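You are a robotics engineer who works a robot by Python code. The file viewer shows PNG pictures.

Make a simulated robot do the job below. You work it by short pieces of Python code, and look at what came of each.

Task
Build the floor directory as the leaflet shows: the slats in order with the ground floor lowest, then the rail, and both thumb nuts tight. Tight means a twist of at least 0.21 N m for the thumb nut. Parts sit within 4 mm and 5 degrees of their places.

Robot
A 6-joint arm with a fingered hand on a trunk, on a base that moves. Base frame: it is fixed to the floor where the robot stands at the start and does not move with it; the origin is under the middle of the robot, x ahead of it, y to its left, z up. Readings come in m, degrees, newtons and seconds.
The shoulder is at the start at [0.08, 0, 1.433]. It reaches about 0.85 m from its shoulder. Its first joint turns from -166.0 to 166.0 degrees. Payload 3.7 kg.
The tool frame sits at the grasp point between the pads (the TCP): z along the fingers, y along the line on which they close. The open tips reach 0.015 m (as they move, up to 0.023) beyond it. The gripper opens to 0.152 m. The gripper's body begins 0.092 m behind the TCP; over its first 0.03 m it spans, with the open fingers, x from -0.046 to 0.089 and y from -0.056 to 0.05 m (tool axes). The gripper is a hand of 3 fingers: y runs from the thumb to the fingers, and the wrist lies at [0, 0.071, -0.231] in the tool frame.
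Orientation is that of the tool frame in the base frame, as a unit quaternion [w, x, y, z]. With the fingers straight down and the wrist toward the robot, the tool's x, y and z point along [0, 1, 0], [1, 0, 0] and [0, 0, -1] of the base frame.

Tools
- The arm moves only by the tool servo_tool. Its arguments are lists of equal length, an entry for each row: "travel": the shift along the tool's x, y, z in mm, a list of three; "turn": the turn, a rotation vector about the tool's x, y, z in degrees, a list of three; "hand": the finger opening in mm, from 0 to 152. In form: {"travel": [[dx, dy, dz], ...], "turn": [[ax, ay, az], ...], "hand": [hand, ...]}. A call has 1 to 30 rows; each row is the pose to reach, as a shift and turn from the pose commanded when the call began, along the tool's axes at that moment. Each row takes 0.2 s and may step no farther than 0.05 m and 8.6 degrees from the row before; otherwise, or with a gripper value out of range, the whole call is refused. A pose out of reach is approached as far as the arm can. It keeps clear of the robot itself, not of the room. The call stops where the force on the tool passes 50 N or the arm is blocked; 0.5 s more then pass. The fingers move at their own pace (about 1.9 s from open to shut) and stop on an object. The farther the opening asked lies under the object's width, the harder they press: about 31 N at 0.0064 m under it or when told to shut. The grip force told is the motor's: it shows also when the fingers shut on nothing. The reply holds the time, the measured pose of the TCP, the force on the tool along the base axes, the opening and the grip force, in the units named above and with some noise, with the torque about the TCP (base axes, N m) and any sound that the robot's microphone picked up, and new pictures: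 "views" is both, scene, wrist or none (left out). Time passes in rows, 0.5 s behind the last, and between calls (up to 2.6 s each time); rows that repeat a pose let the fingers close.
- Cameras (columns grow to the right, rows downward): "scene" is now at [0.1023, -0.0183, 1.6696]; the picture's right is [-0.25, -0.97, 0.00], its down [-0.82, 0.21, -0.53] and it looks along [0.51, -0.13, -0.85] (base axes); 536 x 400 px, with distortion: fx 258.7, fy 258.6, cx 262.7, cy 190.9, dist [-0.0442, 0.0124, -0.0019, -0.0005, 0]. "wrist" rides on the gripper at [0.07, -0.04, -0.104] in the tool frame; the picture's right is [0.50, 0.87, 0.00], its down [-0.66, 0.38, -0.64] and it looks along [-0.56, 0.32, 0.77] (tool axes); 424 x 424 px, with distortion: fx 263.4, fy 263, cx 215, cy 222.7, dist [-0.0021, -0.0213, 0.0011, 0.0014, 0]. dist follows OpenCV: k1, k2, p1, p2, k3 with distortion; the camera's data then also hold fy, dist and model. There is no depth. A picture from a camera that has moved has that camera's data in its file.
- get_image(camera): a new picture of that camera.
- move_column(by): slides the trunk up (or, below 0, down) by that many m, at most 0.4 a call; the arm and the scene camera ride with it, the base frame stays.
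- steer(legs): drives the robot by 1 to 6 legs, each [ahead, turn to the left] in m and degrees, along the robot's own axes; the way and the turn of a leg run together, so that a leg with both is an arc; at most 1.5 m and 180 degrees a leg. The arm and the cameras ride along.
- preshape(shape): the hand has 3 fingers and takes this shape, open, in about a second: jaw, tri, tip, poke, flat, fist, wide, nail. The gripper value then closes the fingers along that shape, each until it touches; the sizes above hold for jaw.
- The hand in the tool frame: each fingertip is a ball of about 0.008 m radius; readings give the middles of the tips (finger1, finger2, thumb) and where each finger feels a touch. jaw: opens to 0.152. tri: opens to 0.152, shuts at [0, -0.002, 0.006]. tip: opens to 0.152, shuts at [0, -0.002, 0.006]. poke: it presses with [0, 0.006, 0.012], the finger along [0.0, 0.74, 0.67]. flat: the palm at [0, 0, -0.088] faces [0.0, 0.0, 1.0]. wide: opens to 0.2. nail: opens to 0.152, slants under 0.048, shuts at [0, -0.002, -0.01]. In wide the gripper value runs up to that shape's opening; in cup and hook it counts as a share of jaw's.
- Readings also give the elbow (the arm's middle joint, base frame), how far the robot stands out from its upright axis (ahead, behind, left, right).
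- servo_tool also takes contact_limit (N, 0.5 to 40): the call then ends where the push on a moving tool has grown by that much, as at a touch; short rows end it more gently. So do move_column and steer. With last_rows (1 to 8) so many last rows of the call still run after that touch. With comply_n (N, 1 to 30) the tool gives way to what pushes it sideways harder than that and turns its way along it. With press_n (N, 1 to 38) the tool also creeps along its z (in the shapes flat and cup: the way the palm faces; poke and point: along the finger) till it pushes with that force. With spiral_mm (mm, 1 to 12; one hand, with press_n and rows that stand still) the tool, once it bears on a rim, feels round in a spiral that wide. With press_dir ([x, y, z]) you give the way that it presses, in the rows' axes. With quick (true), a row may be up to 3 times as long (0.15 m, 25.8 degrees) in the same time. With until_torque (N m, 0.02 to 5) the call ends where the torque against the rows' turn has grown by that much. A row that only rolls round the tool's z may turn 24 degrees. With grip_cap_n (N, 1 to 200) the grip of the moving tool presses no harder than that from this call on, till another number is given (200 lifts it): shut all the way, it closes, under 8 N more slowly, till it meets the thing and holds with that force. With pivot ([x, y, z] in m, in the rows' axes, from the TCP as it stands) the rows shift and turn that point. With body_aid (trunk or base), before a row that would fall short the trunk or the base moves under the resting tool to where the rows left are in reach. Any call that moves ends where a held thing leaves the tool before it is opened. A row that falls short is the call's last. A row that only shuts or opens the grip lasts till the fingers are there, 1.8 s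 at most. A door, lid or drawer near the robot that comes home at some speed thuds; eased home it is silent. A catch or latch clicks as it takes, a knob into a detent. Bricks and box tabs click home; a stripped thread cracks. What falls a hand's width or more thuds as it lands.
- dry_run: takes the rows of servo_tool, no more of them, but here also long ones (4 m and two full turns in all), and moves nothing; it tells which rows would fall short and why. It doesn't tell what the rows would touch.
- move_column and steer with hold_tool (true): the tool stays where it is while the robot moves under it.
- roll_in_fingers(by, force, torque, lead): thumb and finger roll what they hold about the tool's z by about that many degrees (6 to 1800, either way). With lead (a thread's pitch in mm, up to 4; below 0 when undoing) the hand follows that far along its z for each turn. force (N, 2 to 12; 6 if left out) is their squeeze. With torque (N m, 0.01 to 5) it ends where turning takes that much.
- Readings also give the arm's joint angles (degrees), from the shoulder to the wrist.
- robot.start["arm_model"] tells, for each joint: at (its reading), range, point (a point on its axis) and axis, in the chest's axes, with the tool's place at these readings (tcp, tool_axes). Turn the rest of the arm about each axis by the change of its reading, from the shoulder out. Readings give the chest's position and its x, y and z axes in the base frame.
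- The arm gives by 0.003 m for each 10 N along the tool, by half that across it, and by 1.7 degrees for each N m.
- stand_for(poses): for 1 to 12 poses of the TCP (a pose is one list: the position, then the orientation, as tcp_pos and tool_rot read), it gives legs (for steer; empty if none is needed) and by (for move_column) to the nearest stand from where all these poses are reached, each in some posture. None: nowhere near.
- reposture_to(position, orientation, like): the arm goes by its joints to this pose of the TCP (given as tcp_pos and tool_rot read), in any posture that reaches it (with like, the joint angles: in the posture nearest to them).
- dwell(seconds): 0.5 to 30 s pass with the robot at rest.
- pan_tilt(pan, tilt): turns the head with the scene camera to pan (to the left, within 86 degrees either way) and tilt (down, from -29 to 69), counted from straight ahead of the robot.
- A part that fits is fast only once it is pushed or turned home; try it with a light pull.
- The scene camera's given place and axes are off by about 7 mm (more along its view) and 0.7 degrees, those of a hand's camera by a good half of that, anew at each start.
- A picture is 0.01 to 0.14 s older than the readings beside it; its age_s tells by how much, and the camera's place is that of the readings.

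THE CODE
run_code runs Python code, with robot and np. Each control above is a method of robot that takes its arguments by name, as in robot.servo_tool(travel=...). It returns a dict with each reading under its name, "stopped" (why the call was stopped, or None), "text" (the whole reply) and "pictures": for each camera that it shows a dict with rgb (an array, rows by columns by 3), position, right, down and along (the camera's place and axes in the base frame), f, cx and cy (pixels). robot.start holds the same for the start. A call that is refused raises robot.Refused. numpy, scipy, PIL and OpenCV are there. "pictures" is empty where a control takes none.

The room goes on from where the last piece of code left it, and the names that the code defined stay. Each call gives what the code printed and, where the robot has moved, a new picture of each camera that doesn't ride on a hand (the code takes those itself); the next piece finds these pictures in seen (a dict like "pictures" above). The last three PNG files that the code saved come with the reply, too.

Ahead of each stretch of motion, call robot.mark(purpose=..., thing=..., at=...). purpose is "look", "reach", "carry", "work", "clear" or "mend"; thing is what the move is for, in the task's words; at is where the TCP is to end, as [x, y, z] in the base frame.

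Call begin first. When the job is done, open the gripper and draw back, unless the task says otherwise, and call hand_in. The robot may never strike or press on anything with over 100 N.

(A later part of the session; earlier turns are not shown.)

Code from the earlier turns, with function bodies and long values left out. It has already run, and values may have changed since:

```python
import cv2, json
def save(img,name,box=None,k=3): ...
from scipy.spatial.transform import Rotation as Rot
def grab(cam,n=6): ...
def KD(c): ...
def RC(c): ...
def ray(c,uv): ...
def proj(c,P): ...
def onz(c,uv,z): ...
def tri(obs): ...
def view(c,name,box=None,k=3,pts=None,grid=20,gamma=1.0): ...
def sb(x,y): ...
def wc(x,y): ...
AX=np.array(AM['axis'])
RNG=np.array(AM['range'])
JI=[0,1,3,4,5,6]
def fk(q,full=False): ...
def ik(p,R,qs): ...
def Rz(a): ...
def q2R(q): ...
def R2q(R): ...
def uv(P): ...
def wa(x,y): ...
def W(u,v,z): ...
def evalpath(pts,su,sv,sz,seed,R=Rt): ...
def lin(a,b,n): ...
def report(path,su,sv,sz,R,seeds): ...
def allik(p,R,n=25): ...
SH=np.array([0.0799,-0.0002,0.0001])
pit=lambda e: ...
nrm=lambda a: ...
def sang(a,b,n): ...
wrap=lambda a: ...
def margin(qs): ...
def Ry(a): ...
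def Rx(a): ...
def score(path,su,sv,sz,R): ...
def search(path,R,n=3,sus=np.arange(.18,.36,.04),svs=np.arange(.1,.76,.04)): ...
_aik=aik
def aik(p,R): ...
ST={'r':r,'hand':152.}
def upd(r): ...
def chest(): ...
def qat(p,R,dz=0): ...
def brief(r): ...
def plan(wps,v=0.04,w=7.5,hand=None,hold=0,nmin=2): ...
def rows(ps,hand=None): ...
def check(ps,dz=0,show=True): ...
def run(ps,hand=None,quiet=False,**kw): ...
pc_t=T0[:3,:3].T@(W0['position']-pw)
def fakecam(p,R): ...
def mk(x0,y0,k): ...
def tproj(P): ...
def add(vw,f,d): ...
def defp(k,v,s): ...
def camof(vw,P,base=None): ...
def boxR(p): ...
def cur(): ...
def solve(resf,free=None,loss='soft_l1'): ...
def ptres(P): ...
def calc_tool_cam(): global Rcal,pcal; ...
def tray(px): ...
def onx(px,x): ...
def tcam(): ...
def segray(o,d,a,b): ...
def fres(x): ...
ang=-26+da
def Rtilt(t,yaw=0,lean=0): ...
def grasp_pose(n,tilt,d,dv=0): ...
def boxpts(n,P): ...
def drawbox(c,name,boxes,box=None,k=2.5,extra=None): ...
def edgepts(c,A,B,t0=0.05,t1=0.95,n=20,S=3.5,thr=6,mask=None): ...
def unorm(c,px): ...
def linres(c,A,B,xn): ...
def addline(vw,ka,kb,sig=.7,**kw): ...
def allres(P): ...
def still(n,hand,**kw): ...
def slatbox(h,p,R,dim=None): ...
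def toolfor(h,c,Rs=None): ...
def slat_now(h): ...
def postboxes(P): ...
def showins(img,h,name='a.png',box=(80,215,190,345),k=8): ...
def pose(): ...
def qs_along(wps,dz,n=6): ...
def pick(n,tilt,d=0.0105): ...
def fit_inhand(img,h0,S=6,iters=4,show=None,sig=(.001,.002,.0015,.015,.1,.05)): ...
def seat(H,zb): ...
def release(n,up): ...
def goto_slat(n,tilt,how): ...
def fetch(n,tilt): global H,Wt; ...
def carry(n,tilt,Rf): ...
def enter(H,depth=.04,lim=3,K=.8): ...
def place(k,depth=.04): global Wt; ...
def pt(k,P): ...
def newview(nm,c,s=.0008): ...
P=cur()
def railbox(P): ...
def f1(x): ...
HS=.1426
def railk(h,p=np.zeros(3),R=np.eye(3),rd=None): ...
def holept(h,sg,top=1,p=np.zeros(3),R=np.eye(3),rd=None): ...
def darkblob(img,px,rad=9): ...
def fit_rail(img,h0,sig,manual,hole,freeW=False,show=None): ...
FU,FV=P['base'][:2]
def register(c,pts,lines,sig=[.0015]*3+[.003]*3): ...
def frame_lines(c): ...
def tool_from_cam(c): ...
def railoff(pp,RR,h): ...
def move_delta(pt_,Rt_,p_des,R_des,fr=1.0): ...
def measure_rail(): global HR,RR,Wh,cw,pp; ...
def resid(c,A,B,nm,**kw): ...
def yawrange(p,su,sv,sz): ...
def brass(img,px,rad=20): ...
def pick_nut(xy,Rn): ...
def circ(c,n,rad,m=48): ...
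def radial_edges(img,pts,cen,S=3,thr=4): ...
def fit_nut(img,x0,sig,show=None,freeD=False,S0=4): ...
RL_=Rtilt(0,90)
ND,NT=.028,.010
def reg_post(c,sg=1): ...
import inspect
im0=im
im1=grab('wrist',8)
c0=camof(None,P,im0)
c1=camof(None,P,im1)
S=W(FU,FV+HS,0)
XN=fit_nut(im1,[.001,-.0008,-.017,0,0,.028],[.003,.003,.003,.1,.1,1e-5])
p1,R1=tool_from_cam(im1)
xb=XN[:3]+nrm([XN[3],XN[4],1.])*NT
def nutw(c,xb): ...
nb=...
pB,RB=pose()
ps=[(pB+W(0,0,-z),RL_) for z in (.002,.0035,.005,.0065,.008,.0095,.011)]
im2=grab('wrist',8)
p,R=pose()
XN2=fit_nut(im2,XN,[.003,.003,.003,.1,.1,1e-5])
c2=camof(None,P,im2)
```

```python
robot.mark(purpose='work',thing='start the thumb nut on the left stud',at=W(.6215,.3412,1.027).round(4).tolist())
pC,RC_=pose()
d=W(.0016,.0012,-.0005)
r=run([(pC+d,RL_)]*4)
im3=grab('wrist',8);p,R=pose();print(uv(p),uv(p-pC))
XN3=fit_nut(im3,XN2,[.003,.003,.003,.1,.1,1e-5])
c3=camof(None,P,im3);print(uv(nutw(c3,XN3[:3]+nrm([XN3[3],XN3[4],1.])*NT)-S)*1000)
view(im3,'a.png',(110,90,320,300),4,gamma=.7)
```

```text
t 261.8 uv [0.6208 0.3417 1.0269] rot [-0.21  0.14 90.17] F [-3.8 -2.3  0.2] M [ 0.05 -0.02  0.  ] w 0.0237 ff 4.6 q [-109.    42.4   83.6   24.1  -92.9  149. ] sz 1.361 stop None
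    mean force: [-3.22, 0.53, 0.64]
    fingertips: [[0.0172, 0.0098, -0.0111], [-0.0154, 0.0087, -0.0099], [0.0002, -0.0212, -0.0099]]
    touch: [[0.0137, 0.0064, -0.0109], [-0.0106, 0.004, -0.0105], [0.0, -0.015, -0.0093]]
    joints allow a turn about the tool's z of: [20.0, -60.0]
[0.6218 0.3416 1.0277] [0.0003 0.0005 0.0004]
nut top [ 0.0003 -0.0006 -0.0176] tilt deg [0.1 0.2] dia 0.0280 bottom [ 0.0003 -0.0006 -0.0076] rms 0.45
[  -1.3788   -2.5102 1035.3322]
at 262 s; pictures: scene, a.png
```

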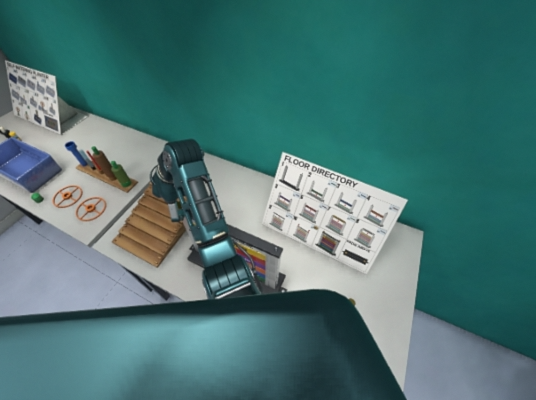

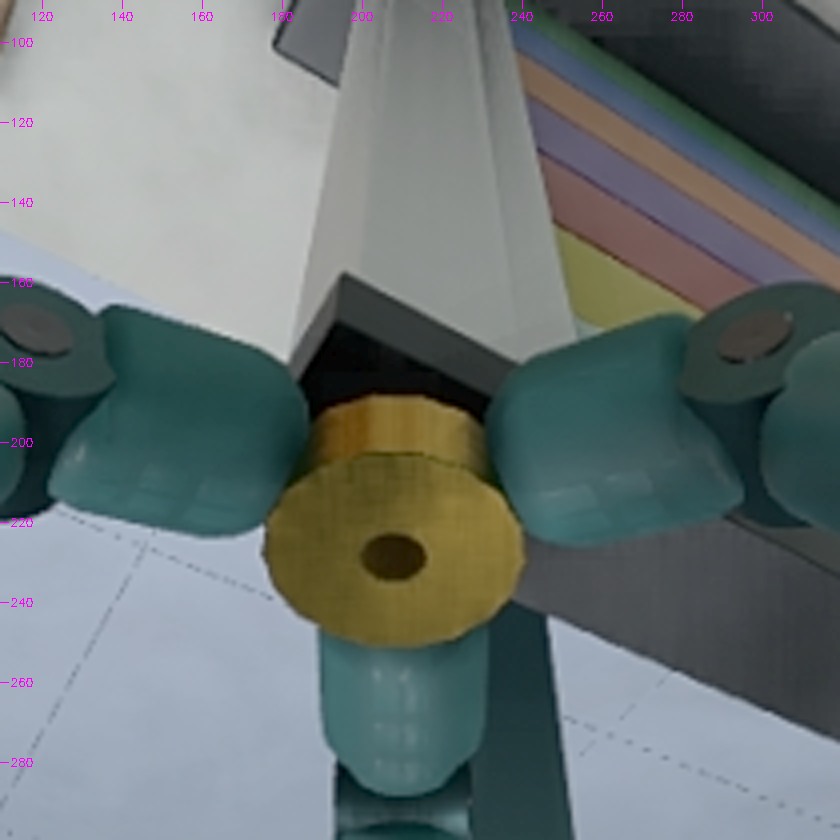

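```python
t=(RL_.T@W(-.0018,-.0014,0)*1000).round(2).tolist()
r=upd(robot.servo_tool(travel=[t]*2,turn=[[0,0,0]]*2,hand=[0,0]));brief(r)
robot.mark(purpose='work',thing='screw down the left thumb nut',at=W(.6212,.3410,1.019).round(4).tolist())
r=upd(robot.roll_in_fingers(by=360,force=5,torque=0.15,lead=1.0));brief(r)
im4=grab('wrist',8);p,R=pose();print(uv(p),uv(p-pC))
XN4=fit_nut(im4,XN3,[.003,.003,.003,.1,.1,1e-5],show='b.png')
c4=camof(None,P,im4);print(uv(nutw(c4,XN4[:3]+nrm([XN4[3],XN4[4],1.])*NT)-S)*1000)
view(im4,'a.png',(110,90,320,300),4,gamma=.7)
```

```text
t 262.7 uv [0.6206 0.3416 1.027 ] rot [-0.11  0.07 90.17] F [-1.8  0.1 -0.8] M [ 0.02 -0.01  0.01] w 0.0237 ff 4.6 q [-109.1   42.3   83.9   24.   -93.   149.1] sz 1.361 stop None
    fingertips: [[0.0172, 0.0098, -0.0111], [-0.0145, 0.0095, -0.0107], [0.0002, -0.0212, -0.0099]]
    touch: [[0.0127, 0.0063, -0.0108], [-0.0102, 0.0031, -0.0112], [0.0006, -0.0155, -0.0092]]
    joints allow a turn about the tool's z of: [20.0, -60.0]
t 333.2 uv [0.6189 0.3483 1.0225] rot [ 1.55  0.52 90.28] F [-0.4  0.2  0.9] M [-0.01 -0.    0.02] w 0.0543 ff 0.2 q [-108.9   42.7   82.1   25.4  -91.7  149.3] sz 1.3616 stop None
    mean force: [-0.07, -0.09, 0.05]
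    fingertips: [[0.0314, 0.0181, -0.0064], [-0.0299, 0.017, -0.0056], [-0.0007, -0.035, -0.006]]
    fingers rolled: 254.0
    strokes: 9
[0.6193 0.3478 1.0244] [-0.0022  0.0066 -0.0029]
nut top [ 0.0013  0.0001 -0.0185] tilt deg [-2.7  7.5] dia 0.0280 bottom [ 0.0009  0.0014 -0.0086] rms 0.95
[  -3.0655    1.5883 1032.9659]
at 333 s; pictures: scene, b.png, a.png
```

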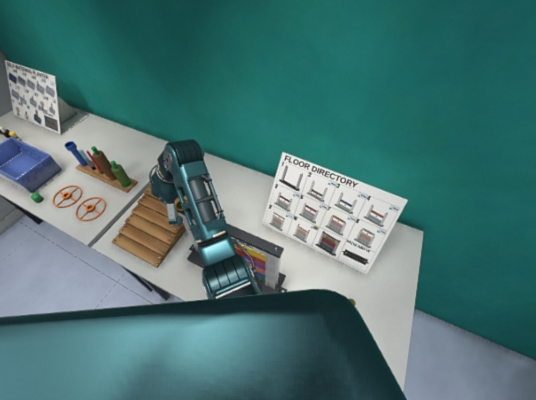

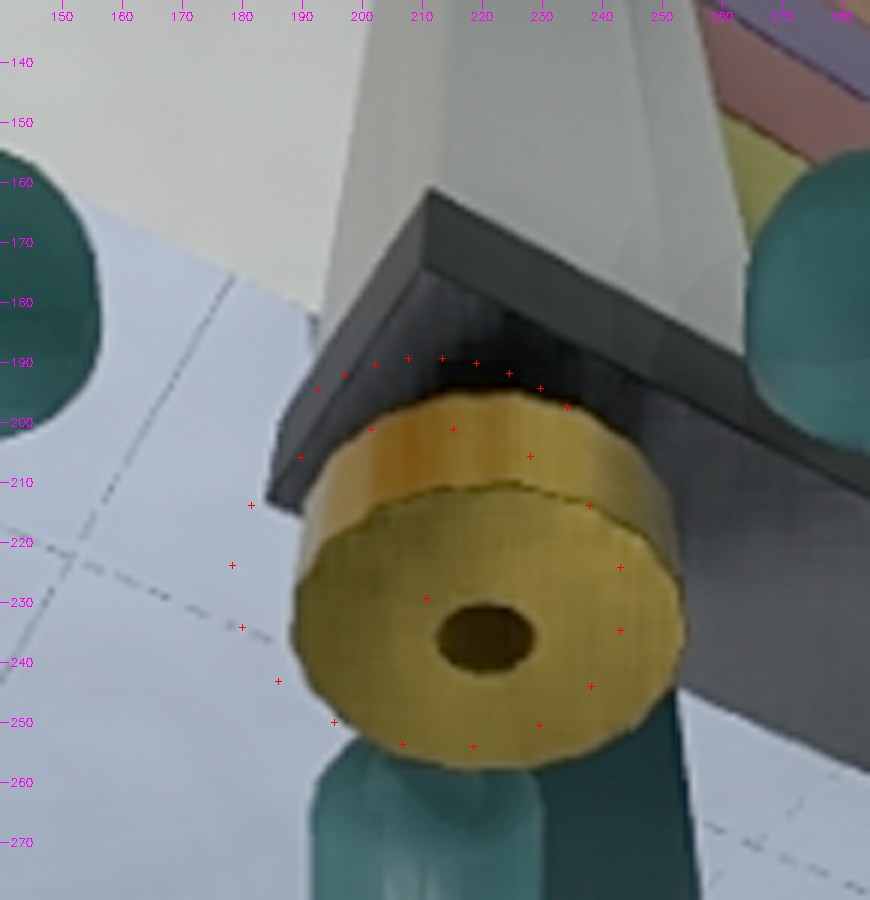

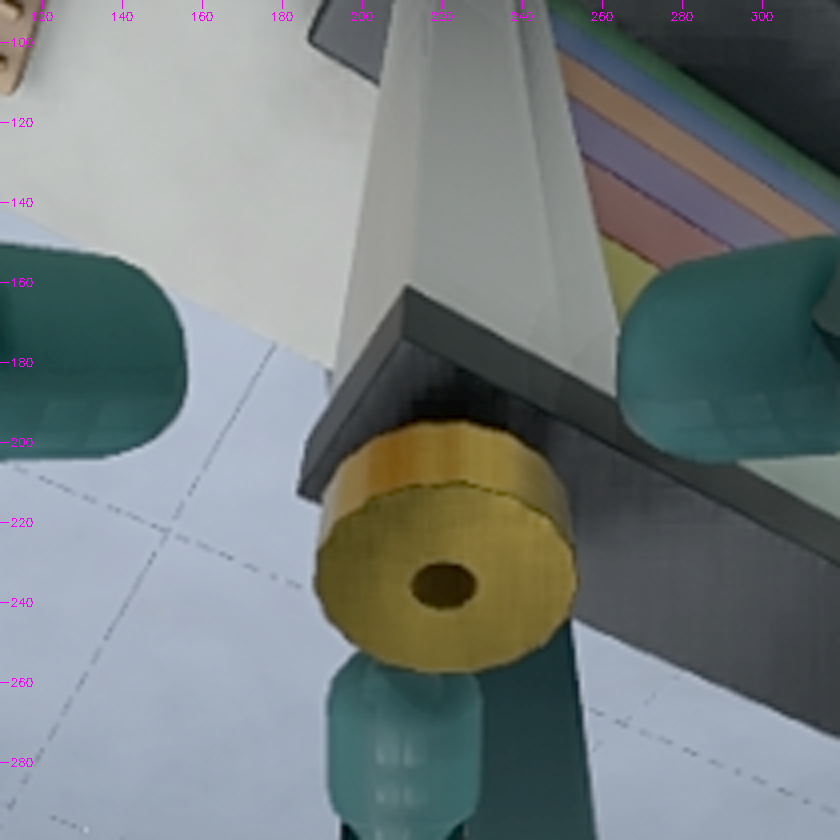

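```python
print(r['text']);print({k:v for k,v in r.items() if k not in('text','pictures')}.keys())
XN4=fit_nut(im4,[-.001,.004,-.0195,0,0,.028],[.004,.004,.004,.1,.1,1e-5],show='b.png',S0=5)
print(uv(nutw(c4,XN4[:3]+nrm([XN4[3],XN4[4],1.])*NT)-S)*1000)
n4=RC(c4)@Rcal.T@nrm([XN4[3],XN4[4],1.]);print('axis',uv(n4))
for z in (1.023,1.025,1.027):
    print(z,(uv(onz(c4,(210.3,173.6),z)-S)*1000).round(1))
```

```text
clock: 333.2
tcp_pos: [0.7079, 0.057, 1.0225]
tool_rot: [-0.008, 0.977, -0.212, -0.01]
ft_force: [-0.3, 0.4, 0.9]
mean force: [-0.07, -0.09, 0.05]
moment: [-0.01, 0.0, 0.02]
gripper_width: 0.0543
finger_force: 0.2
shape: nail
fingertips: [[0.0314, 0.0181, -0.0064], [-0.0299, 0.017, -0.0056], [-0.0007, -0.035, -0.006]]
joint angles: [-108.9, 42.7, 0.0, 82.1, 25.4, -91.7, 149.3]
elbow: [0.4688, -0.1127, 1.1338]
trunk travel left (down, up): [-0.721, 0.119]
robot x, y, heading: [0.2312, -0.146, -83.0]
stands out: [0.268, 0.268, 0.611, 0.304]
chest position: [0.2302, -0.1464, 1.3616]
chest axes: [[0.1198, -0.9928, 0.0001], [0.9928, 0.1198, -0.0002], [0.0002, 0.0001, 1.0]]
head pan, tilt: [83.9, 51.9]
fingers rolled: 254.0
strokes: 9
dict_keys(['stopped', 'clock', 'tcp_pos', 'tool_rot', 'ft_force', 'mean force', 'moment', 'gripper_width', 'finger_force', 'shape', 'fingertips', 'joint angles', 'elbow', 'trunk travel left (down, up)', 'robot x, y, heading', 'stands out', 'chest position', 'chest axes', 'head pan, tilt', 'fingers rolled', 'strokes'])
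nut top [ 0.0016  0.0049 -0.0204] tilt deg [2.  1.4] dia 0.0280 bottom [ 0.002   0.0051 -0.0104] rms 0.52
[  -1.8923   -2.1079 1034.7379]
axis [ 0.0125 -0.0157 -0.9998]
1.023 [  10.6   11.2 1023. ]
1.025 [  11.7   11.7 1025. ]
1.027 [  12.7   12.2 1027. ]
at 333 s; pictures: b.png
```

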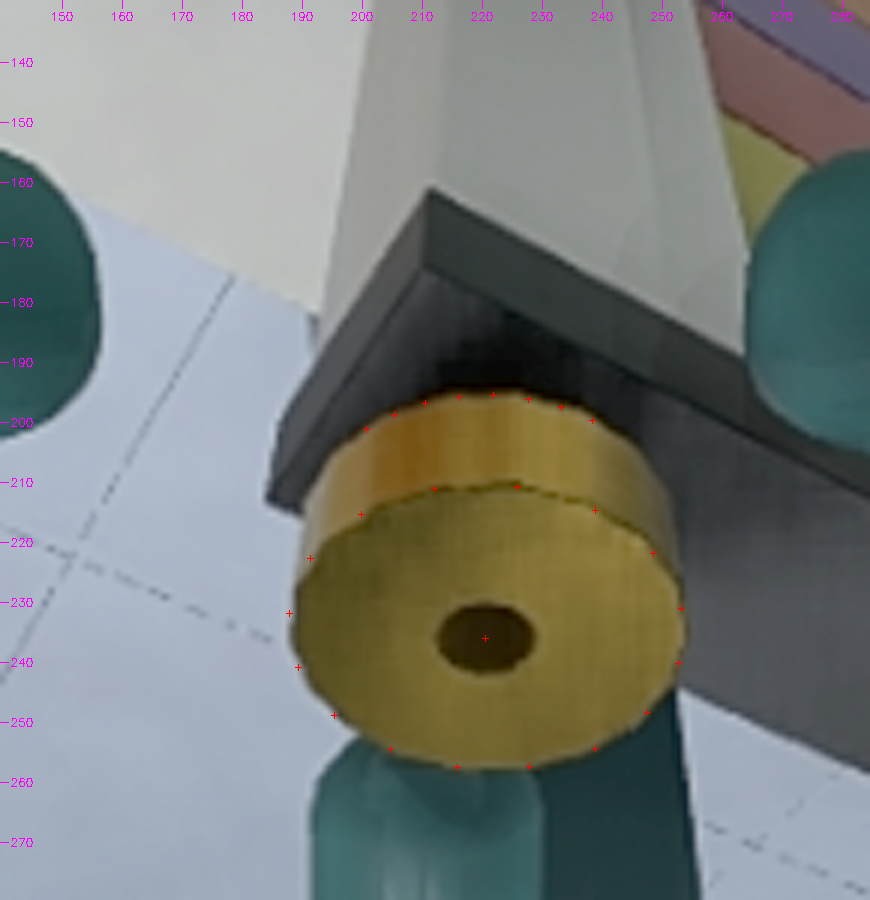

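```python
def yr(p,base,head,sz,step=5):
    C=Rz(ang+head);c=W(base[0],base[1],sz);ok=[]
    for y in range(-180,260,step):
        q=aik(C.T@(p-c),C.T@Rtilt(0,y))
        if q is not None and np.all(np.minimum(q-RNG[:,0],RNG[:,1]-q)[JI]>2) and q[0]>-124: ok.append((y,q))
    segs=[]
    for y,q in ok:
        if segs and y-segs[-1][1]==step and np.abs(q-segs[-1][2]).max()<25: segs[-1][1]=y;segs[-1][2]=q
        else: segs.append([y,y,q])
    return [(a,b) for a,b,_ in segs]
print(uv(chest()[0]))
PL=W(.621,.342,1.022);PR=W(.622,.058,1.022)
for sz in (1.20,1.26,1.31,1.36,1.42,1.475):
    print(sz,yr(PL,(.271,-.037),-58.3,sz),yr(PR,(.271,-.037),-58.3,sz))
```

```text
[ 0.2704 -0.0365  1.3616]
Traceback (most recent call last):
  File "code109", line 14, in <module>
    print(sz,yr(PL,(.271,-.037),-58.3,sz),yr(PR,(.271,-.037),-58.3,sz))
             ~~^^^^^^^^^^^^^^^^^^^^^^^^^^
  File "code109", line 4, in yr
    q=aik(C.T@(p-c),C.T@Rtilt(0,y))
  File "code10", line 5, in aik
    return _aik(p,R)
  File "code8", line 18, in aik
    R3=RA(0,q[0]-q0[0])@RA(1,q[1]-q0[1])@RA(3,q[3]-q0[3])
       ~~^^^^^^^^^^^^^^
TypeError: 'numpy.ndarray' object is not callable
at 333 s; pictures: none, as the robot has not moved
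```

```python
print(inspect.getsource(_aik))
import linecache
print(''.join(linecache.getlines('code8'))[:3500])
mine={'im','p','R','c','pts','im0','pA','RA','tg','ps','r','im1','c0','c1','S','XN','p1','R1','nb','z','k0','k1','h','xb','pB','RB','im2','c2','pC','RC_','d','im3','c3','t','im4','c4','n4','PL','PR','sz','f','yr'}
import types
for n,g in list(globals().items()):
    if isinstance(g,types.FunctionType) and g.__code__.co_filename.startswith('code'):
        names=set(g.__code__.co_names)
        for k in g.__code__.co_consts:
            if isinstance(k,types.CodeType): names|=set(k.co_names)
        if names&mine: print(n,names&mine)
```

```text
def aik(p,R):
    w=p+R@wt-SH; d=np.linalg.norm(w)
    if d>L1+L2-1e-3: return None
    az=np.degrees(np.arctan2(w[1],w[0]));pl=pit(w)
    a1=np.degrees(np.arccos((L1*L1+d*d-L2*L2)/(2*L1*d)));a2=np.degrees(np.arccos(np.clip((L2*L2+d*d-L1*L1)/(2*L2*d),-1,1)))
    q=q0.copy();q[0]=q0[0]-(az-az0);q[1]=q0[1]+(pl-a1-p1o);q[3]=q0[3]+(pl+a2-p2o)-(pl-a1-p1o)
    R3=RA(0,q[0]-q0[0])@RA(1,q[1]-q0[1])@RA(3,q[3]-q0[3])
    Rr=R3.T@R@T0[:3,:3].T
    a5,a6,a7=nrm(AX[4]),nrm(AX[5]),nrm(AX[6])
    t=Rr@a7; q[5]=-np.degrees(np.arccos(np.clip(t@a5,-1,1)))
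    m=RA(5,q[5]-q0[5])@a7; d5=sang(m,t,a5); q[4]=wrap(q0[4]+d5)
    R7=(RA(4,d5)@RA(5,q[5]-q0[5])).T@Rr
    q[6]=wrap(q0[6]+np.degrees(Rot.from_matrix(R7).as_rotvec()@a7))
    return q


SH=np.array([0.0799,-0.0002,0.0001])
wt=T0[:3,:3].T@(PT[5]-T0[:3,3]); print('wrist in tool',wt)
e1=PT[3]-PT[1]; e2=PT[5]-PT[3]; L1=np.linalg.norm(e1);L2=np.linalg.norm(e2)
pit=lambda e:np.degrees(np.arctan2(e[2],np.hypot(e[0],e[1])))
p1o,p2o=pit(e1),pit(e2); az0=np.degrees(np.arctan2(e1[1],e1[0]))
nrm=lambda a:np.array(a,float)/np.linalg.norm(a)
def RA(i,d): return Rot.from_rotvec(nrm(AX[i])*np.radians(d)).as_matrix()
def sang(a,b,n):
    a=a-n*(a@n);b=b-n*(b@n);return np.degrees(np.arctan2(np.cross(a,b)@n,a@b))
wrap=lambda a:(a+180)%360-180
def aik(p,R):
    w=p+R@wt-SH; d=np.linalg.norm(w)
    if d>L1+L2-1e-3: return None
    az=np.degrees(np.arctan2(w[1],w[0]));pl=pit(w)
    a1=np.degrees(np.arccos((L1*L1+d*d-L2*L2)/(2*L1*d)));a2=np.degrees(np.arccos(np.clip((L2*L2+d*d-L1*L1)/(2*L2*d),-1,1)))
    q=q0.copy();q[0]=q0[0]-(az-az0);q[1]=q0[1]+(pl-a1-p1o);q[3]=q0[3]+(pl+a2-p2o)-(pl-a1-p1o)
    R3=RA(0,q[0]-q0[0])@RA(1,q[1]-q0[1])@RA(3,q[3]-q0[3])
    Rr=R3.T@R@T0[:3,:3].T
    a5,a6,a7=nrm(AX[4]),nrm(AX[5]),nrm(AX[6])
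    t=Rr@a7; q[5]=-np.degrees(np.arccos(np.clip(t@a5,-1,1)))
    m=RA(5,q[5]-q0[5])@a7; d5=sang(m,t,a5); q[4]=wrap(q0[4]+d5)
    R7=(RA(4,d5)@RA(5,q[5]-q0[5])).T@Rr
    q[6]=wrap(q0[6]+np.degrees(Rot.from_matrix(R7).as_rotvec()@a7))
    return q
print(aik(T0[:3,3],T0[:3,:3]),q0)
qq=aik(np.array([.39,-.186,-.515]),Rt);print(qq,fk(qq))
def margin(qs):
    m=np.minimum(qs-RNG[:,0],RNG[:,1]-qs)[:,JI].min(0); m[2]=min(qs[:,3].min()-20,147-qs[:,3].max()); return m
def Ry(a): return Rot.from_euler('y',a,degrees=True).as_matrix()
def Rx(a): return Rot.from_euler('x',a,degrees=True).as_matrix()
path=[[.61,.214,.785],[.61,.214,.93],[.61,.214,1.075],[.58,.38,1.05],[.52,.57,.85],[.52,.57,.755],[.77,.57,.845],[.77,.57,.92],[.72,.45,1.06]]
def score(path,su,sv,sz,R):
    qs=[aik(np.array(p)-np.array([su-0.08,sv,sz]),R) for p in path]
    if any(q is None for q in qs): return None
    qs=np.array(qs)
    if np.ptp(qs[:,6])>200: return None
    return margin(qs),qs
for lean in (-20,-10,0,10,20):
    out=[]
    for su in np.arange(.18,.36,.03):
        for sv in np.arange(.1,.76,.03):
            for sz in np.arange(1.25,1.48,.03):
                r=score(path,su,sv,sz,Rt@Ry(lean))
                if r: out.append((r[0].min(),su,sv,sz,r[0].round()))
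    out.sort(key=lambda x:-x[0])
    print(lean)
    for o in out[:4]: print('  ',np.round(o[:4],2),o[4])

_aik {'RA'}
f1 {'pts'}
at 333 s; pictures: none, as the robot has not moved
```

```python
def RA(i,d): return Rot.from_rotvec(nrm(AX[i])*np.radians(d)).as_matrix()
print(qat(*pose()))
for sz in (1.20,1.26,1.31,1.36,1.42,1.475):
    print(sz,yr(PL,(.271,-.037),-58.3,sz),yr(PR,(.271,-.037),-58.3,sz))
for y in range(40,200,10):
    q=qat(PL,Rtilt(0,y));print(y,None if q is None else q[JI].round(0))
```

```text
[-108.9048   42.6082    0.       82.1307   25.2249  -91.7433  149.406 ]
1.2 [(10, 35), (75, 100)] []
1.26 [(-10, 40), (70, 120)] []
1.31 [(-20, 40), (70, 130)] []
1.36 [(-35, 40), (70, 145)] [(10, 10), (45, 50)]
1.42 [(-65, 45), (70, 175)] [(-30, 15), (40, 85)]
1.475 [(-45, 45), (65, 155)] [(-45, 15), (40, 105)]
40 [-116.   40.   87.  -11.  -89. -166.]
50 [-114.   40.   88.   -4.  -88. -175.]
60 [-113.   39.   88.    3.  -88.  176.]
70 [-112.   40.   87.   11.  -89.  167.]
80 [-110.   41.   86.   18.  -90.  158.]
90 [-109.   42.   84.   24.  -92.  149.]
100 [-108.   43.   81.   30.  -95.  140.]
110 [-107.   45.   77.   35.  -98.  131.]
120 [-107.   47.   73.   39. -102.  123.]
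130 [-106.   49.   68.   41. -106.  114.]
140 [-106.   51.   63.   43. -110.  105.]
150 [-106.   54.   57.   43. -114.   95.]
160 [-107.   57.   51.   42. -118.   85.]
170 [-107.   60.   44.   40. -121.   75.]
180 [-108.   64.   36.   36. -123.   63.]
190 [-109.   69.   24.   29. -122.   50.]
at 333 s; pictures: none, as the robot has not moved
```

```python
from scipy.ndimage import map_coordinates, gaussian_filter
def edge_line(img,a,b,S=2.5,n=14):
    g=gaussian_filter(img['rgb'].astype(float),(0.6,0.6,0))**.6
    a=np.array(a,float);b=np.array(b,float);t=nrm(b-a);nn=np.array([-t[1],t[0]]);out=[]
    s=np.arange(-S,S+.01,.1)
    for f in np.linspace(0,1,n):
        p=a+(b-a)*f;X=p+s[:,None]*nn
        v=np.array([map_coordinates(g[...,k],[X[:,1],X[:,0]],order=3) for k in range(3)]).T
        d=np.linalg.norm(np.gradient(v,axis=0),axis=1);i=d.argmax()
        if 0<i<len(s)-1: out.append(X[i])
    return np.array(out)
def rail_corner(img,k0,zb=1.0158,su=1,sv=1):
    """lower corner of the rail's end, from its two lower edges; k0: pixel guess"""
    c=camof(None,P,img);K=uv(onz(c,k0,zb))
    for it in range(3):
        A=proj(c,np.array([W(K[0],K[1]-sv*.002,zb),W(K[0],K[1]-sv*.022,zb)]));e1=edge_line(img,*A)
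        B=proj(c,np.array([W(K[0]-su*.002,K[1],zb),W(K[0]-su*.013,K[1],zb)]));e2=edge_line(img,*B)
        K=np.array([np.median([uv(onz(c,e,zb))[0] for e in e1]),np.median([uv(onz(c,e,zb))[1] for e in e2]),zb])
    return K
def nut_rel(img,X,K,off):
    c=camof(None,P,img);px=proj(c,nutw(c,X[:3]))[0]
    o=np.array(c['position']);d=nrm(nutw(c,X[:3])-o);a=W(K[0]+off[0],K[1]+off[1],0)
    t=((a-o)[:2]@d[:2])/(d[:2]@d[:2]);Q=o+t*d;return Q[2],np.cross(d[:2],(Q-a)[:2])/np.linalg.norm(d[:2])
for nm,img,X,k0 in (('2',im2,XN2,(196,156.5)),('3',im3,XN3,(195.5,157)),('4',im4,XN4,(211.3,161))):
    K=rail_corner(img,k0);c=camof(None,P,img);T=uv(nutw(c,X[:3]))
    print(nm,((K-uv(S))*1000).round(2),'nut top - corner',((T-K)*1000).round(2),np.round(np.array(nut_rel(img,X,K,(-.0135,-.0142)))*1000,2))
```

```text
2 [  11.93   12.41 1015.8 ] nut top - corner [-13.31 -15.21  29.03] [1045.17    0.98]
3 [  11.6    12.69 1015.8 ] nut top - corner [-12.98 -15.14  29.53] [1045.32    1.07]
4 [  12.83   12.41 1015.8 ] nut top - corner [-14.85 -14.36  28.94] [1046.02   -0.55]
at 333 s; pictures: none, as the robot has not moved
```

```python
print('shoulder',uv(chest()[0]+chest()[1]@SH))
for sz in (1.30,1.36,1.40,1.43,1.46,1.478):
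    print(sz,[ (d,yr(W(d+.08,0,1.022),(0,0),-ang*0,sz)) for d in (.30,.35,.40,.45,.50,.55,.60)])
```

```text
shoulder [ 0.3121 -0.1046  1.3617]
1.3 [(0.3, []), (0.35, []), (0.4, []), (0.45, [(-25, -20), (20, 25)]), (0.5, [(-55, -15), (15, 55)]), (0.55, [(-75, -15), (15, 75)]), (0.6, [(-90, -15), (15, 90)])]
1.36 [(0.3, []), (0.35, [(-20, -20), (20, 20)]), (0.4, [(-45, -15), (15, 45)]), (0.45, [(-60, -15), (15, 60)]), (0.5, [(-75, -15), (15, 75)]), (0.55, [(-95, -15), (15, 95)]), (0.6, [(-80, -10), (10, 80)])]
1.4 [(0.3, [(-40, -15), (15, 40)]), (0.35, [(-50, -15), (15, 50)]), (0.4, [(-60, -15), (15, 60)]), (0.45, [(-70, -15), (15, 70)]), (0.5, [(-85, -15), (15, 85)]), (0.55, [(-115, -10), (10, 115), (245, 255)]), (0.6, [(-75, -10), (10, 75)])]
1.43 [(0.3, [(-55, -15), (15, 55)]), (0.35, [(-60, -15), (15, 60)]), (0.4, [(-70, -15), (15, 70)]), (0.45, [(-80, -15), (15, 80)]), (0.5, [(-90, -15), (15, 90)]), (0.55, [(-110, -10), (10, 110), (250, 255)]), (0.6, [(-65, -10), (10, 65)])]
1.46 [(0.3, [(-65, -10), (10, 65)]), (0.35, [(-70, -15), (15, 70)]), (0.4, [(-80, -15), (15, 80)]), (0.45, [(-85, -10), (10, 85)]), (0.5, [(-100, -10), (10, 100)]), (0.55, [(-100, -10), (10, 100)]), (0.6, [(-60, -10), (10, 60)])]
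1.478 [(0.3, [(-70, -10), (10, 70)]), (0.35, [(-75, -10), (10, 75)]), (0.4, [(-85, -10), (10, 85)]), (0.45, [(-90, -10), (10, 90)]), (0.5, [(-110, -10), (10, 110), (250, 255)]), (0.55, [(-95, -10), (10, 95)]), (0.6, [(-55, -10), (10, 55)])]
at 333 s; pictures: none, as the robot has not moved
```

```python
for dz in (.04,.06,.08):
    print(dz)
    for y in (68,72,96,120,144,160,168):
        q=qat(PL,Rtilt(0,y),dz);print('  ',y,None if q is None else q[JI].round(0))
for sz in (1.36,1.42,1.475):
    print(sz,yr(W(.6828,-.1905,.7385),(.271,-.037),-58.3,sz),yr(W(.6828,-.1905,.79),(.271,-.037),-58.3,sz),yr(W(.68,-.1,1.06),(.271,-.037),-58.3,sz))
```

```text
0.04
   68 [-112.   37.   84.    9.  -82.  167.]
   72 [-111.   37.   84.   12.  -82.  163.]
   96 [-108.   40.   79.   28.  -88.  141.]
   120 [-107.   44.   69.   38.  -97.  119.]
   144 [-106.   50.   56.   42. -107.   96.]
   160 [-107.   56.   45.   40. -112.   80.]
   168 [-107.   59.   39.   38. -114.   72.]
0.06
   68 [-112.   35.   82.    9.  -78.  167.]
   72 [-111.   36.   82.   12.  -79.  163.]
   96 [-108.   38.   76.   28.  -85.  139.]
   120 [-107.   43.   67.   38.  -94.  116.]
   144 [-106.   50.   53.   41. -104.   94.]
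   160 [-107.   55.   41.   39. -109.   77.]
   168 [-107.   59.   33.   37. -110.   68.]
0.08
   68 [-112.   34.   80.   10.  -75.  166.]
   72 [-111.   34.   79.   13.  -76.  162.]
   96 [-108.   37.   74.   28.  -82.  137.]
   120 [-107.   42.   64.   38.  -91.  114.]
   144 [-106.   49.   50.   41. -101.   91.]
   160 [-107.   56.   36.   38. -105.   74.]
   168 [-107.   61.   25.   35. -105.   64.]
1.36 [(-180, -20), (-5, 255)] [(-130, -20), (-5, 105), (230, 255)] []
1.42 [(-115, -20), (-5, 90), (245, 255)] [(-180, -20), (-5, 255)] [(-45, -15), (15, 45)]
1.475 [(-55, -20), (-10, 30)] [(-115, -20), (-5, 85), (245, 255)] [(-65, -15), (15, 65)]
at 333 s; pictures: none, as the robot has not moved
```

```python
robot.mark(purpose='work',thing='screw down the left thumb nut',at=W(.6212,.3410,1.028).round(4).tolist())
r=upd(robot.move_column(by=0.06,hold_tool=True));brief(r)
im5=grab('wrist',8);p,R=pose();print(uv(p))
XN5=fit_nut(im5,XN4,[.004,.004,.004,.1,.1,1e-5],show='b.png',S0=5)
c5=camof(None,P,im5);print(uv(nutw(c5,XN5[:3])-S)*1000)
```

```text
t 334.7 uv [0.6187 0.348  1.0226] rot [ 1.51  0.7  90.28] F [0.5 0.1 0. ] M [ 0.06 -0.04  0.01] w 0.0543 ff 0.1 q [-108.9   38.7   76.6   25.5  -83.2  145.2] sz 1.4186 stop None
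    fingertips: [[0.0314, 0.0181, -0.0064], [-0.0299, 0.017, -0.0056], [-0.0007, -0.035, -0.006]]
[0.6199 0.3486 1.0226]
nut top [ 0.0016  0.0049 -0.0211] tilt deg [1.2 1.1] dia 0.0280 bottom [ 0.0018  0.0051 -0.0111] rms 0.50
[  -1.507    -1.192  1043.5851]
at 335 s; pictures: scene, b.png
```

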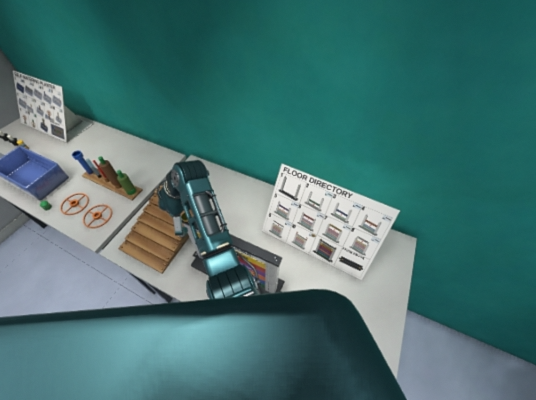

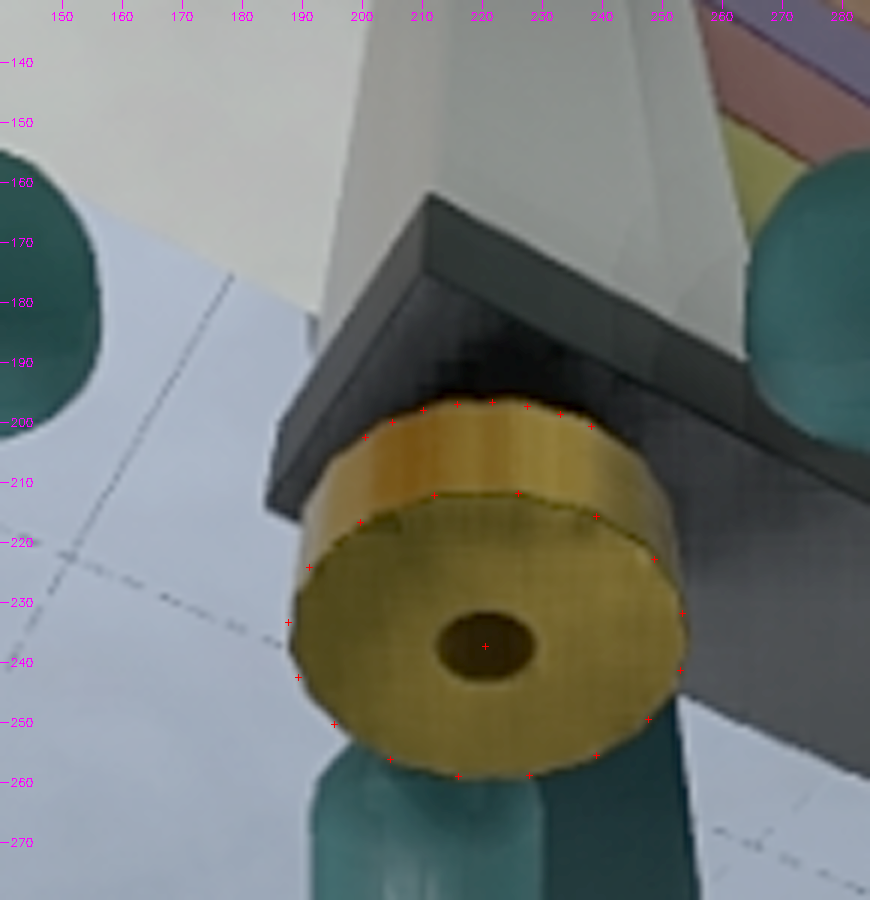

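```python
Nw=p+R@XN5[:3]
TL=Nw-Rtilt(0,118)@np.array([.0007,-.0007,-.0145]);print(uv(TL))
ps=[(p+(TL-p)*.6,Rtilt(0,91)),(TL,Rtilt(0,95)),(TL,Rtilt(0,113)),(TL,Rtilt(0,132)),(TL,Rtilt(0,151)),(TL,Rtilt(0,166))]
rw=rows(ps,[54,46,40,36,34,34])
# pure rolls from the second row on
for i in range(2,6): rw['travel'][i]=rw['travel'][1]
print(rw)
try:
    r=upd(robot.servo_tool(**rw));ST['hand']=34;brief(r)
except robot.Refused as e: print('REFUSED',e)
im6=grab('wrist',8);p,R=pose();print(uv(p))
XN6=fit_nut(im6,[.0007,-.0007,-.0145,0,0,.028],[.004,.004,.004,.1,.1,1e-5],show='b.png',S0=5)
c6=camof(None,P,im6);print(uv(nutw(c6,XN6[:3])-S)*1000)
```

```text
[0.6216 0.3426 1.0291]
{'travel': [[0.96, 3.61, -3.95], [1.6, 6.01, -6.59], [1.6, 6.01, -6.59], [1.6, 6.01, -6.59], [1.6, 6.01, -6.59], [1.6, 6.01, -6.59]], 'turn': [[-0.474, 1.276, -0.994], [-0.519, 1.259, -4.994], [-0.714, 1.17, -22.993], [-0.911, 1.052, -41.992], [-1.1, 0.91, -60.991], [-1.242, 0.779, -75.99]], 'hand': [54.0, 46.0, 40.0, 36.0, 34.0, 34.0]}
t 336.4 uv [0.6208 0.3409 1.0315] rot [  0.     0.   166.05] F [ 0.7  0.6 -0.1] M [-0.02  0.01 -0.01] w 0.0333 ff 0.0 q [-107.1   57.8   39.1   38.2 -112.6   72.8] sz 1.4185 stop None
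    fingertips: [[0.0198, 0.012, -0.009], [-0.0194, 0.011, -0.0109], [0.0004, -0.0256, -0.0106]]
    touch: [[0.0134, 0.0085, -0.0102], -, -]
    joints allow a turn about the tool's z of: [100.0, -10.0]
[0.6223 0.3407 1.0316]
nut top [ 0.0019  0.0019 -0.0143] tilt deg [1.7 0.4] dia 0.0280 bottom [ 0.0022  0.002  -0.0043] rms 0.93
[   1.1152   -2.5834 1045.8429]
at 336 s; pictures: scene, b.png
```

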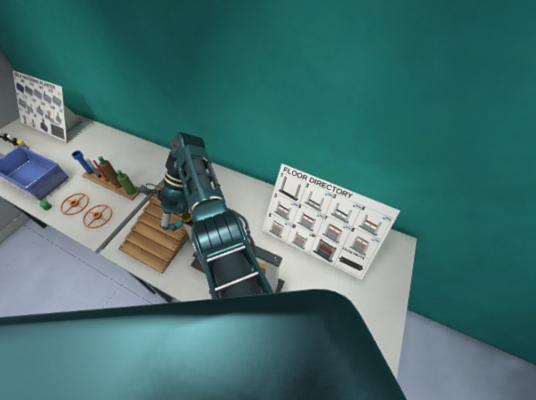

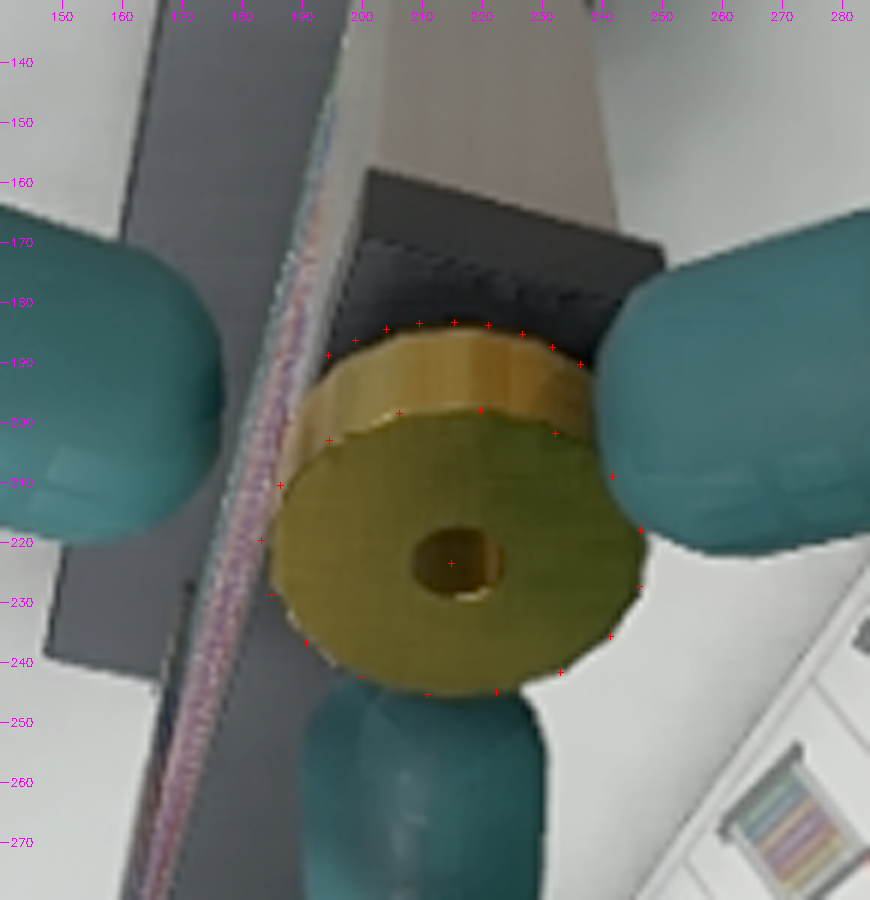

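```python
t=[0.8,2.2,0.5]
r=upd(robot.servo_tool(travel=[t]*6,turn=[[0,0,a] for a in (0,0,24,48,72,95)],hand=[30,0,0,0,0,0],grip_cap_n=8));ST['hand']=0;brief(r)
im7=grab('wrist',8);p,R=pose();print(uv(p))
XN7=fit_nut(im7,[.0007,-.0007,-.0145,0,0,.028],[.004,.004,.004,.1,.1,1e-5],show='b.png',S0=5)
c7=camof(None,P,im7);print(uv(nutw(c7,XN7[:3])-S)*1000)
```

```text
t 338.5 uv [0.6209 0.3437 1.0302] rot [-0.03 -0.27 70.57] F [-4.7 -1.6  0.4] M [-0.05 -0.04  0.03] w 0.0245 ff 8.4 q [-111.4   36.2   83.    11.2  -80.5  164.5] sz 1.4179 stop None
    fingertips: [[0.0155, 0.0095, -0.0114], [-0.0156, 0.0088, -0.0102], [-0.0002, -0.0203, -0.0115]]
    touch: [[0.0118, 0.0037, -0.0091], [-0.0109, 0.0041, -0.01], [0.0, -0.0153, -0.0113]]
    joints allow a turn about the tool's z of: [0.0, -100.0]
[0.6229 0.3432 1.0299]
nut top [-0.0012 -0.001  -0.014 ] tilt deg [ 0.1 -0.4] dia 0.0280 bottom [-0.0012 -0.0011 -0.004 ] rms 0.69
[  -1.4148   -0.1347 1043.8782]
at 338 s; pictures: scene, b.png
```

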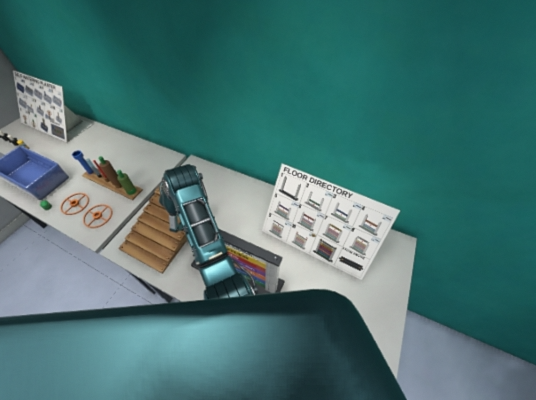

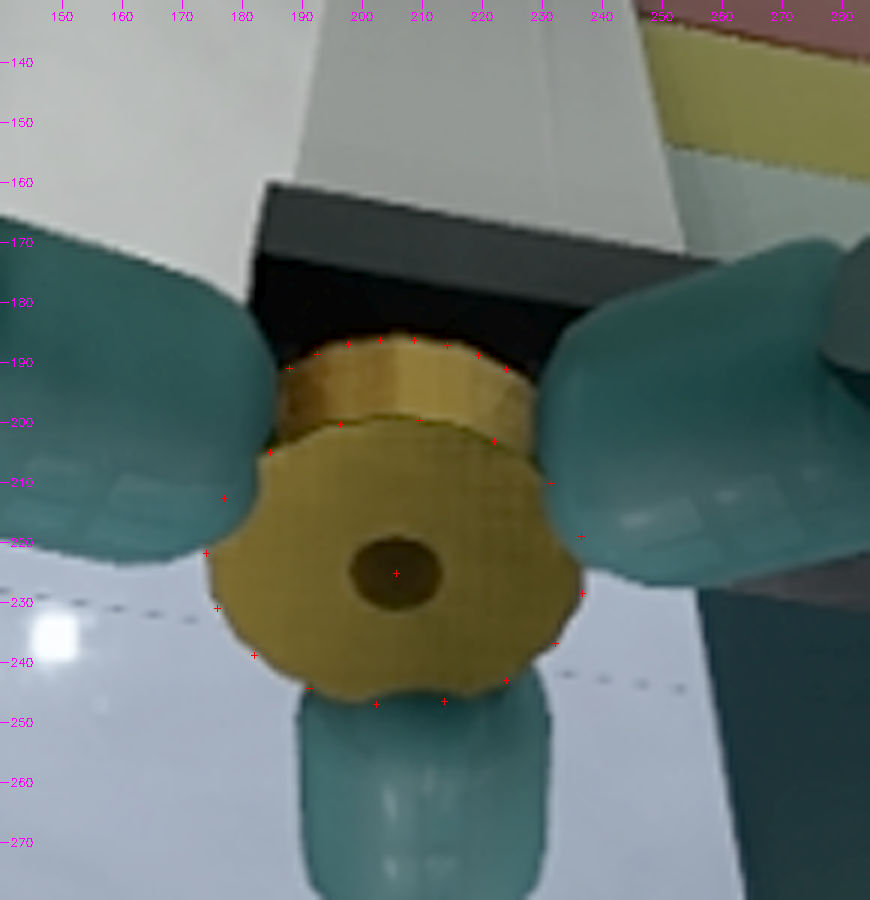

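```python
def strokes(n,A=95,dz=0.26,shift=(0,0),op=36,k=4,dz0=0,**kw):
    """from the gripped end of a stroke: open, wind back, close, turn; shift in table uv, mm"""
    R0=pose()[1];sh=R0.T@W(shift[0],shift[1],0);sh[2]=0
    T=[];A_=[];H=[];z=0
    for i in range(n):
        T.append(T[-1] if T else [0,0,0]);A_.append(0);H.append(op)
        for j in range(1,k+1):
            f=1 if i else j/k
            T.append([sh[0]*f,sh[1]*f,z+dz0*f]);A_.append(-A*j/k);H.append(op)
        T.append(T[-1]);A_.append(-A);H.append(0)
        for j in range(1,k+1):
            T.append([sh[0],sh[1],z+dz0+dz*j/k]);A_.append(-A*(k-j)/k);H.append(0)
        z+=dz
    r=upd(robot.servo_tool(travel=np.round(T,2).tolist(),turn=[[0,0,round(a,2)] for a in A_],hand=H,**kw));ST['hand']=0
    print('t',r['clock'],'uv',uv(np.array(r['tcp_pos'])),'F',uv(np.array(r['ft_force'])).round(1),'M',uv(np.array(r['moment'])).round(2),'w',r['gripper_width'],'q',np.array(r['joint angles'])[JI],r['stopped'],[l for l in r['text'].split('\n') if 'sound' in l or 'short' in l or 'heard' in l])
    return r
def look_nut(x0=None,name='b.png'):
    im=grab('wrist',8);X=fit_nut(im,[0,-.0007,-.014,0,0,.028] if x0 is None else x0,[.004,.004,.004,.02,.02,1e-5],show=name,S0=4)
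    c=camof(None,P,im);print('tcp',uv(pose()[0]),'nut top',uv(nutw(c,X[:3])));return im,X
try:
    r=strokes(3,shift=(-1.2,-.4))
    if not r['stopped']: r=strokes(3)
except robot.Refused as e: print('REFUSED',e)
im8,XN8=look_nut()
```

```text
t 350.7 uv [0.6194 0.343  1.0309] F [-4.4 -0.9 -0.1] M [-0.01 -0.05  0.03] w 0.0222 q [-111.5   36.2   82.9   11.3  -80.4  164.5] None []
t 362.5 uv [0.6214 0.3424 1.0287] F [-2.1  1.4  0.1] M [-0.06 -0.05  0.03] w 0.0241 q [-111.3   35.9   83.1   11.6  -80.1  164.1] None []
nut top [-0.0004 -0.0006 -0.014 ] tilt deg [0.3 0.1] dia 0.0280 bottom [-0.0003 -0.0005 -0.004 ] rms 0.76
tcp [0.6215 0.3436 1.0292] nut top [0.6213 0.3442 1.0432]
at 363 s; pictures: scene, b.png
```

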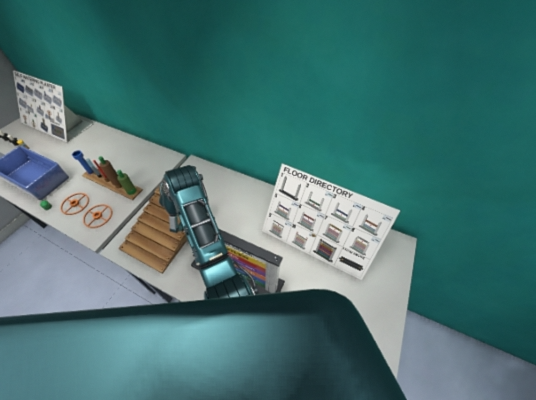

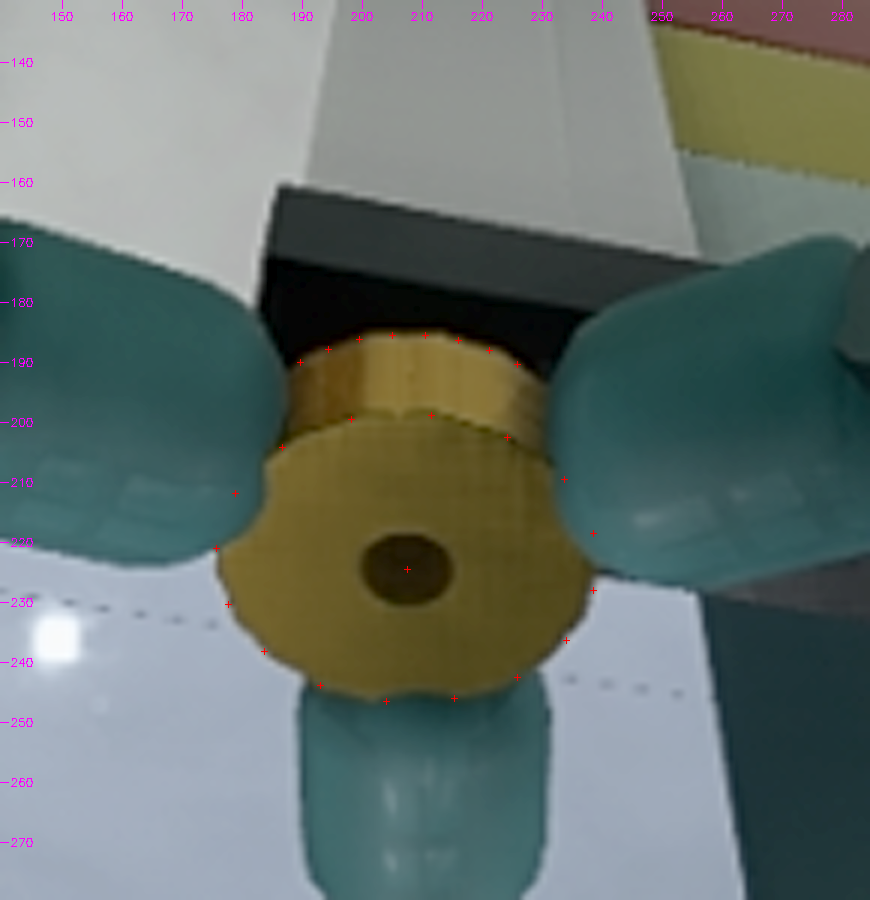

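```python
def rail_edge(img,k0,zb=1.0158,sv=1):
    c=camof(None,P,img);K=uv(onz(c,k0,zb))
    for it in range(3):
        A=proj(c,np.array([W(K[0],K[1]-sv*.003,zb),W(K[0],K[1]-sv*.028,zb)]));e1=edge_line(img,*A,n=24)
        K[0]=np.median([uv(onz(c,e,zb))[0] for e in e1])
    return K
def hole_px(img,X):
    c=dict(img);c['position']=pcal;c['right'],c['down'],c['along']=Rcal.T
    cen=proj(c,X[:3])[0];e=radial_edges(c,proj(c,circ(X[:3],[0,0,1.],.0035,36)),cen,3)
    return np.array(cv2.fitEllipse(e.astype(np.float32))[0])
def height(img,X,k0,off=-.0135):
    K=rail_edge(img,k0);c=camof(None,P,img);h=hole_px(img,X)
    a=uv(onz(c,h,1.03));b=uv(onz(c,h,1.05));f=(K[0]+off-a[0])/(b[0]-a[0]);return (a+f*(b-a))[2]*1000,h.round(2),K[0]
print(height(im7,XN7,(184.5,160)));print(height(im8,XN8,(186.3,160.5)))
print(height(im2,XN2,(196,156.5)));print(height(im3,XN3,(195.5,157)));print(height(im4,XN4,(211.3,161)));print(height(im5,XN5,(211.3,161.5)))
```

```text
(np.float64(1045.8868301245013), array([205.55, 225.1 ]), np.float64(0.6372261515562854))
(np.float64(1044.761403902414), array([207.3 , 224.44]), np.float64(0.6360582571897269))
(np.float64(1044.639309486556), array([207.7 , 227.77]), np.float64(0.6354086761977781))
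(np.float64(1044.6775229834286), array([207.92, 228.9 ]), np.float64(0.6350326517641682))
(np.float64(1046.2992374055586), array([220.52, 235.99]), np.float64(0.6362090564006014))
(np.float64(1045.934197160019), array([220.51, 237.32]), np.float64(0.6373461058262717))
at 363 s; pictures: none, as the robot has not moved
```

```python
def strokes(n,A=95,dz=0.26,shift=(0,0),op=35,cl=18,k=4,dz0=0,**kw):
    """from the gripped end of a stroke: open, wind back, close, turn; shift in table uv, mm"""
    R0=pose()[1];sh=R0.T@W(shift[0],shift[1],0);sh[2]=0
    T=[];A_=[];H=[];z=0
    for i in range(n):
        T.append(T[-1] if T else [0,0,0]);A_.append(0);H.append(op)
        for j in range(1,k+1):
            f=1 if i else j/k
            T.append([sh[0]*f,sh[1]*f,z+dz0*f]);A_.append(-A*j/k);H.append(op)
        T.append(T[-1]);A_.append(-A);H.append(cl)
        for j in range(1,k+1):
            T.append([sh[0],sh[1],z+dz0+dz*j/k]);A_.append(-A*(k-j)/k);H.append(cl)
        z+=dz
    r=upd(robot.servo_tool(travel=np.round(T,2).tolist(),turn=[[0,0,round(a,2)] for a in A_],hand=H,**kw));ST['hand']=cl
    print('t',r['clock'],'uv',uv(np.array(r['tcp_pos'])),'F',uv(np.array(r['ft_force'])).round(1),'M',uv(np.array(r['moment'])).round(2),'w',r['gripper_width'],'ff',r['finger_force'],'q',np.array(r['joint angles'])[JI],r['stopped'],[l for l in r['text'].split('\n') if 'sound' in l or 'short' in l or 'heard' in l])
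    return r
for i in range(3):
    r=strokes(3,shift=(-.6,0) if i==0 else (0,0))
    if r['stopped'] or r['moment'][2]>.09: break
im9,XN9=look_nut()
c9=camof(None,P,im9);k9=proj(c9,W(.6360,FV+HS+.0125,1.0158))[0];print(k9,height(im9,XN9,k9))
```

```text
t 374.9 uv [0.6203 0.3447 1.028 ] F [-1.5  3.6 -0.2] M [-0.05 -0.02  0.  ] w 0.025 ff 7.6 q [-111.3   36.    82.8   11.9  -79.9  164.3] None []
t 386.9 uv [0.6204 0.3443 1.0276] F [-1.7  4.6 -0.8] M [-0.02 -0.02  0.05] w 0.0237 ff 7.9 q [-111.4   36.    82.8   11.7  -80.   164.2] None []
t 399.4 uv [0.6208 0.343  1.0267] F [-2.1  0.3  0.1] M [0.   0.01 0.09] w 0.0248 ff 8.0 q [-111.3   36.    82.5   12.   -80.1  163.8] None []
nut top [ 0.0001 -0.001  -0.0141] tilt deg [ 0.9 -0.4] dia 0.0280 bottom [ 0.0002 -0.0011 -0.0041] rms 0.80
tcp [0.6215 0.3433 1.0265] nut top [0.6219 0.3442 1.0406]
[186.9102 162.9647] (np.float64(1042.4521460407968), array([206.97, 223.48]), np.float64(0.6369280100830191))
at 399 s; pictures: scene, b.png
```

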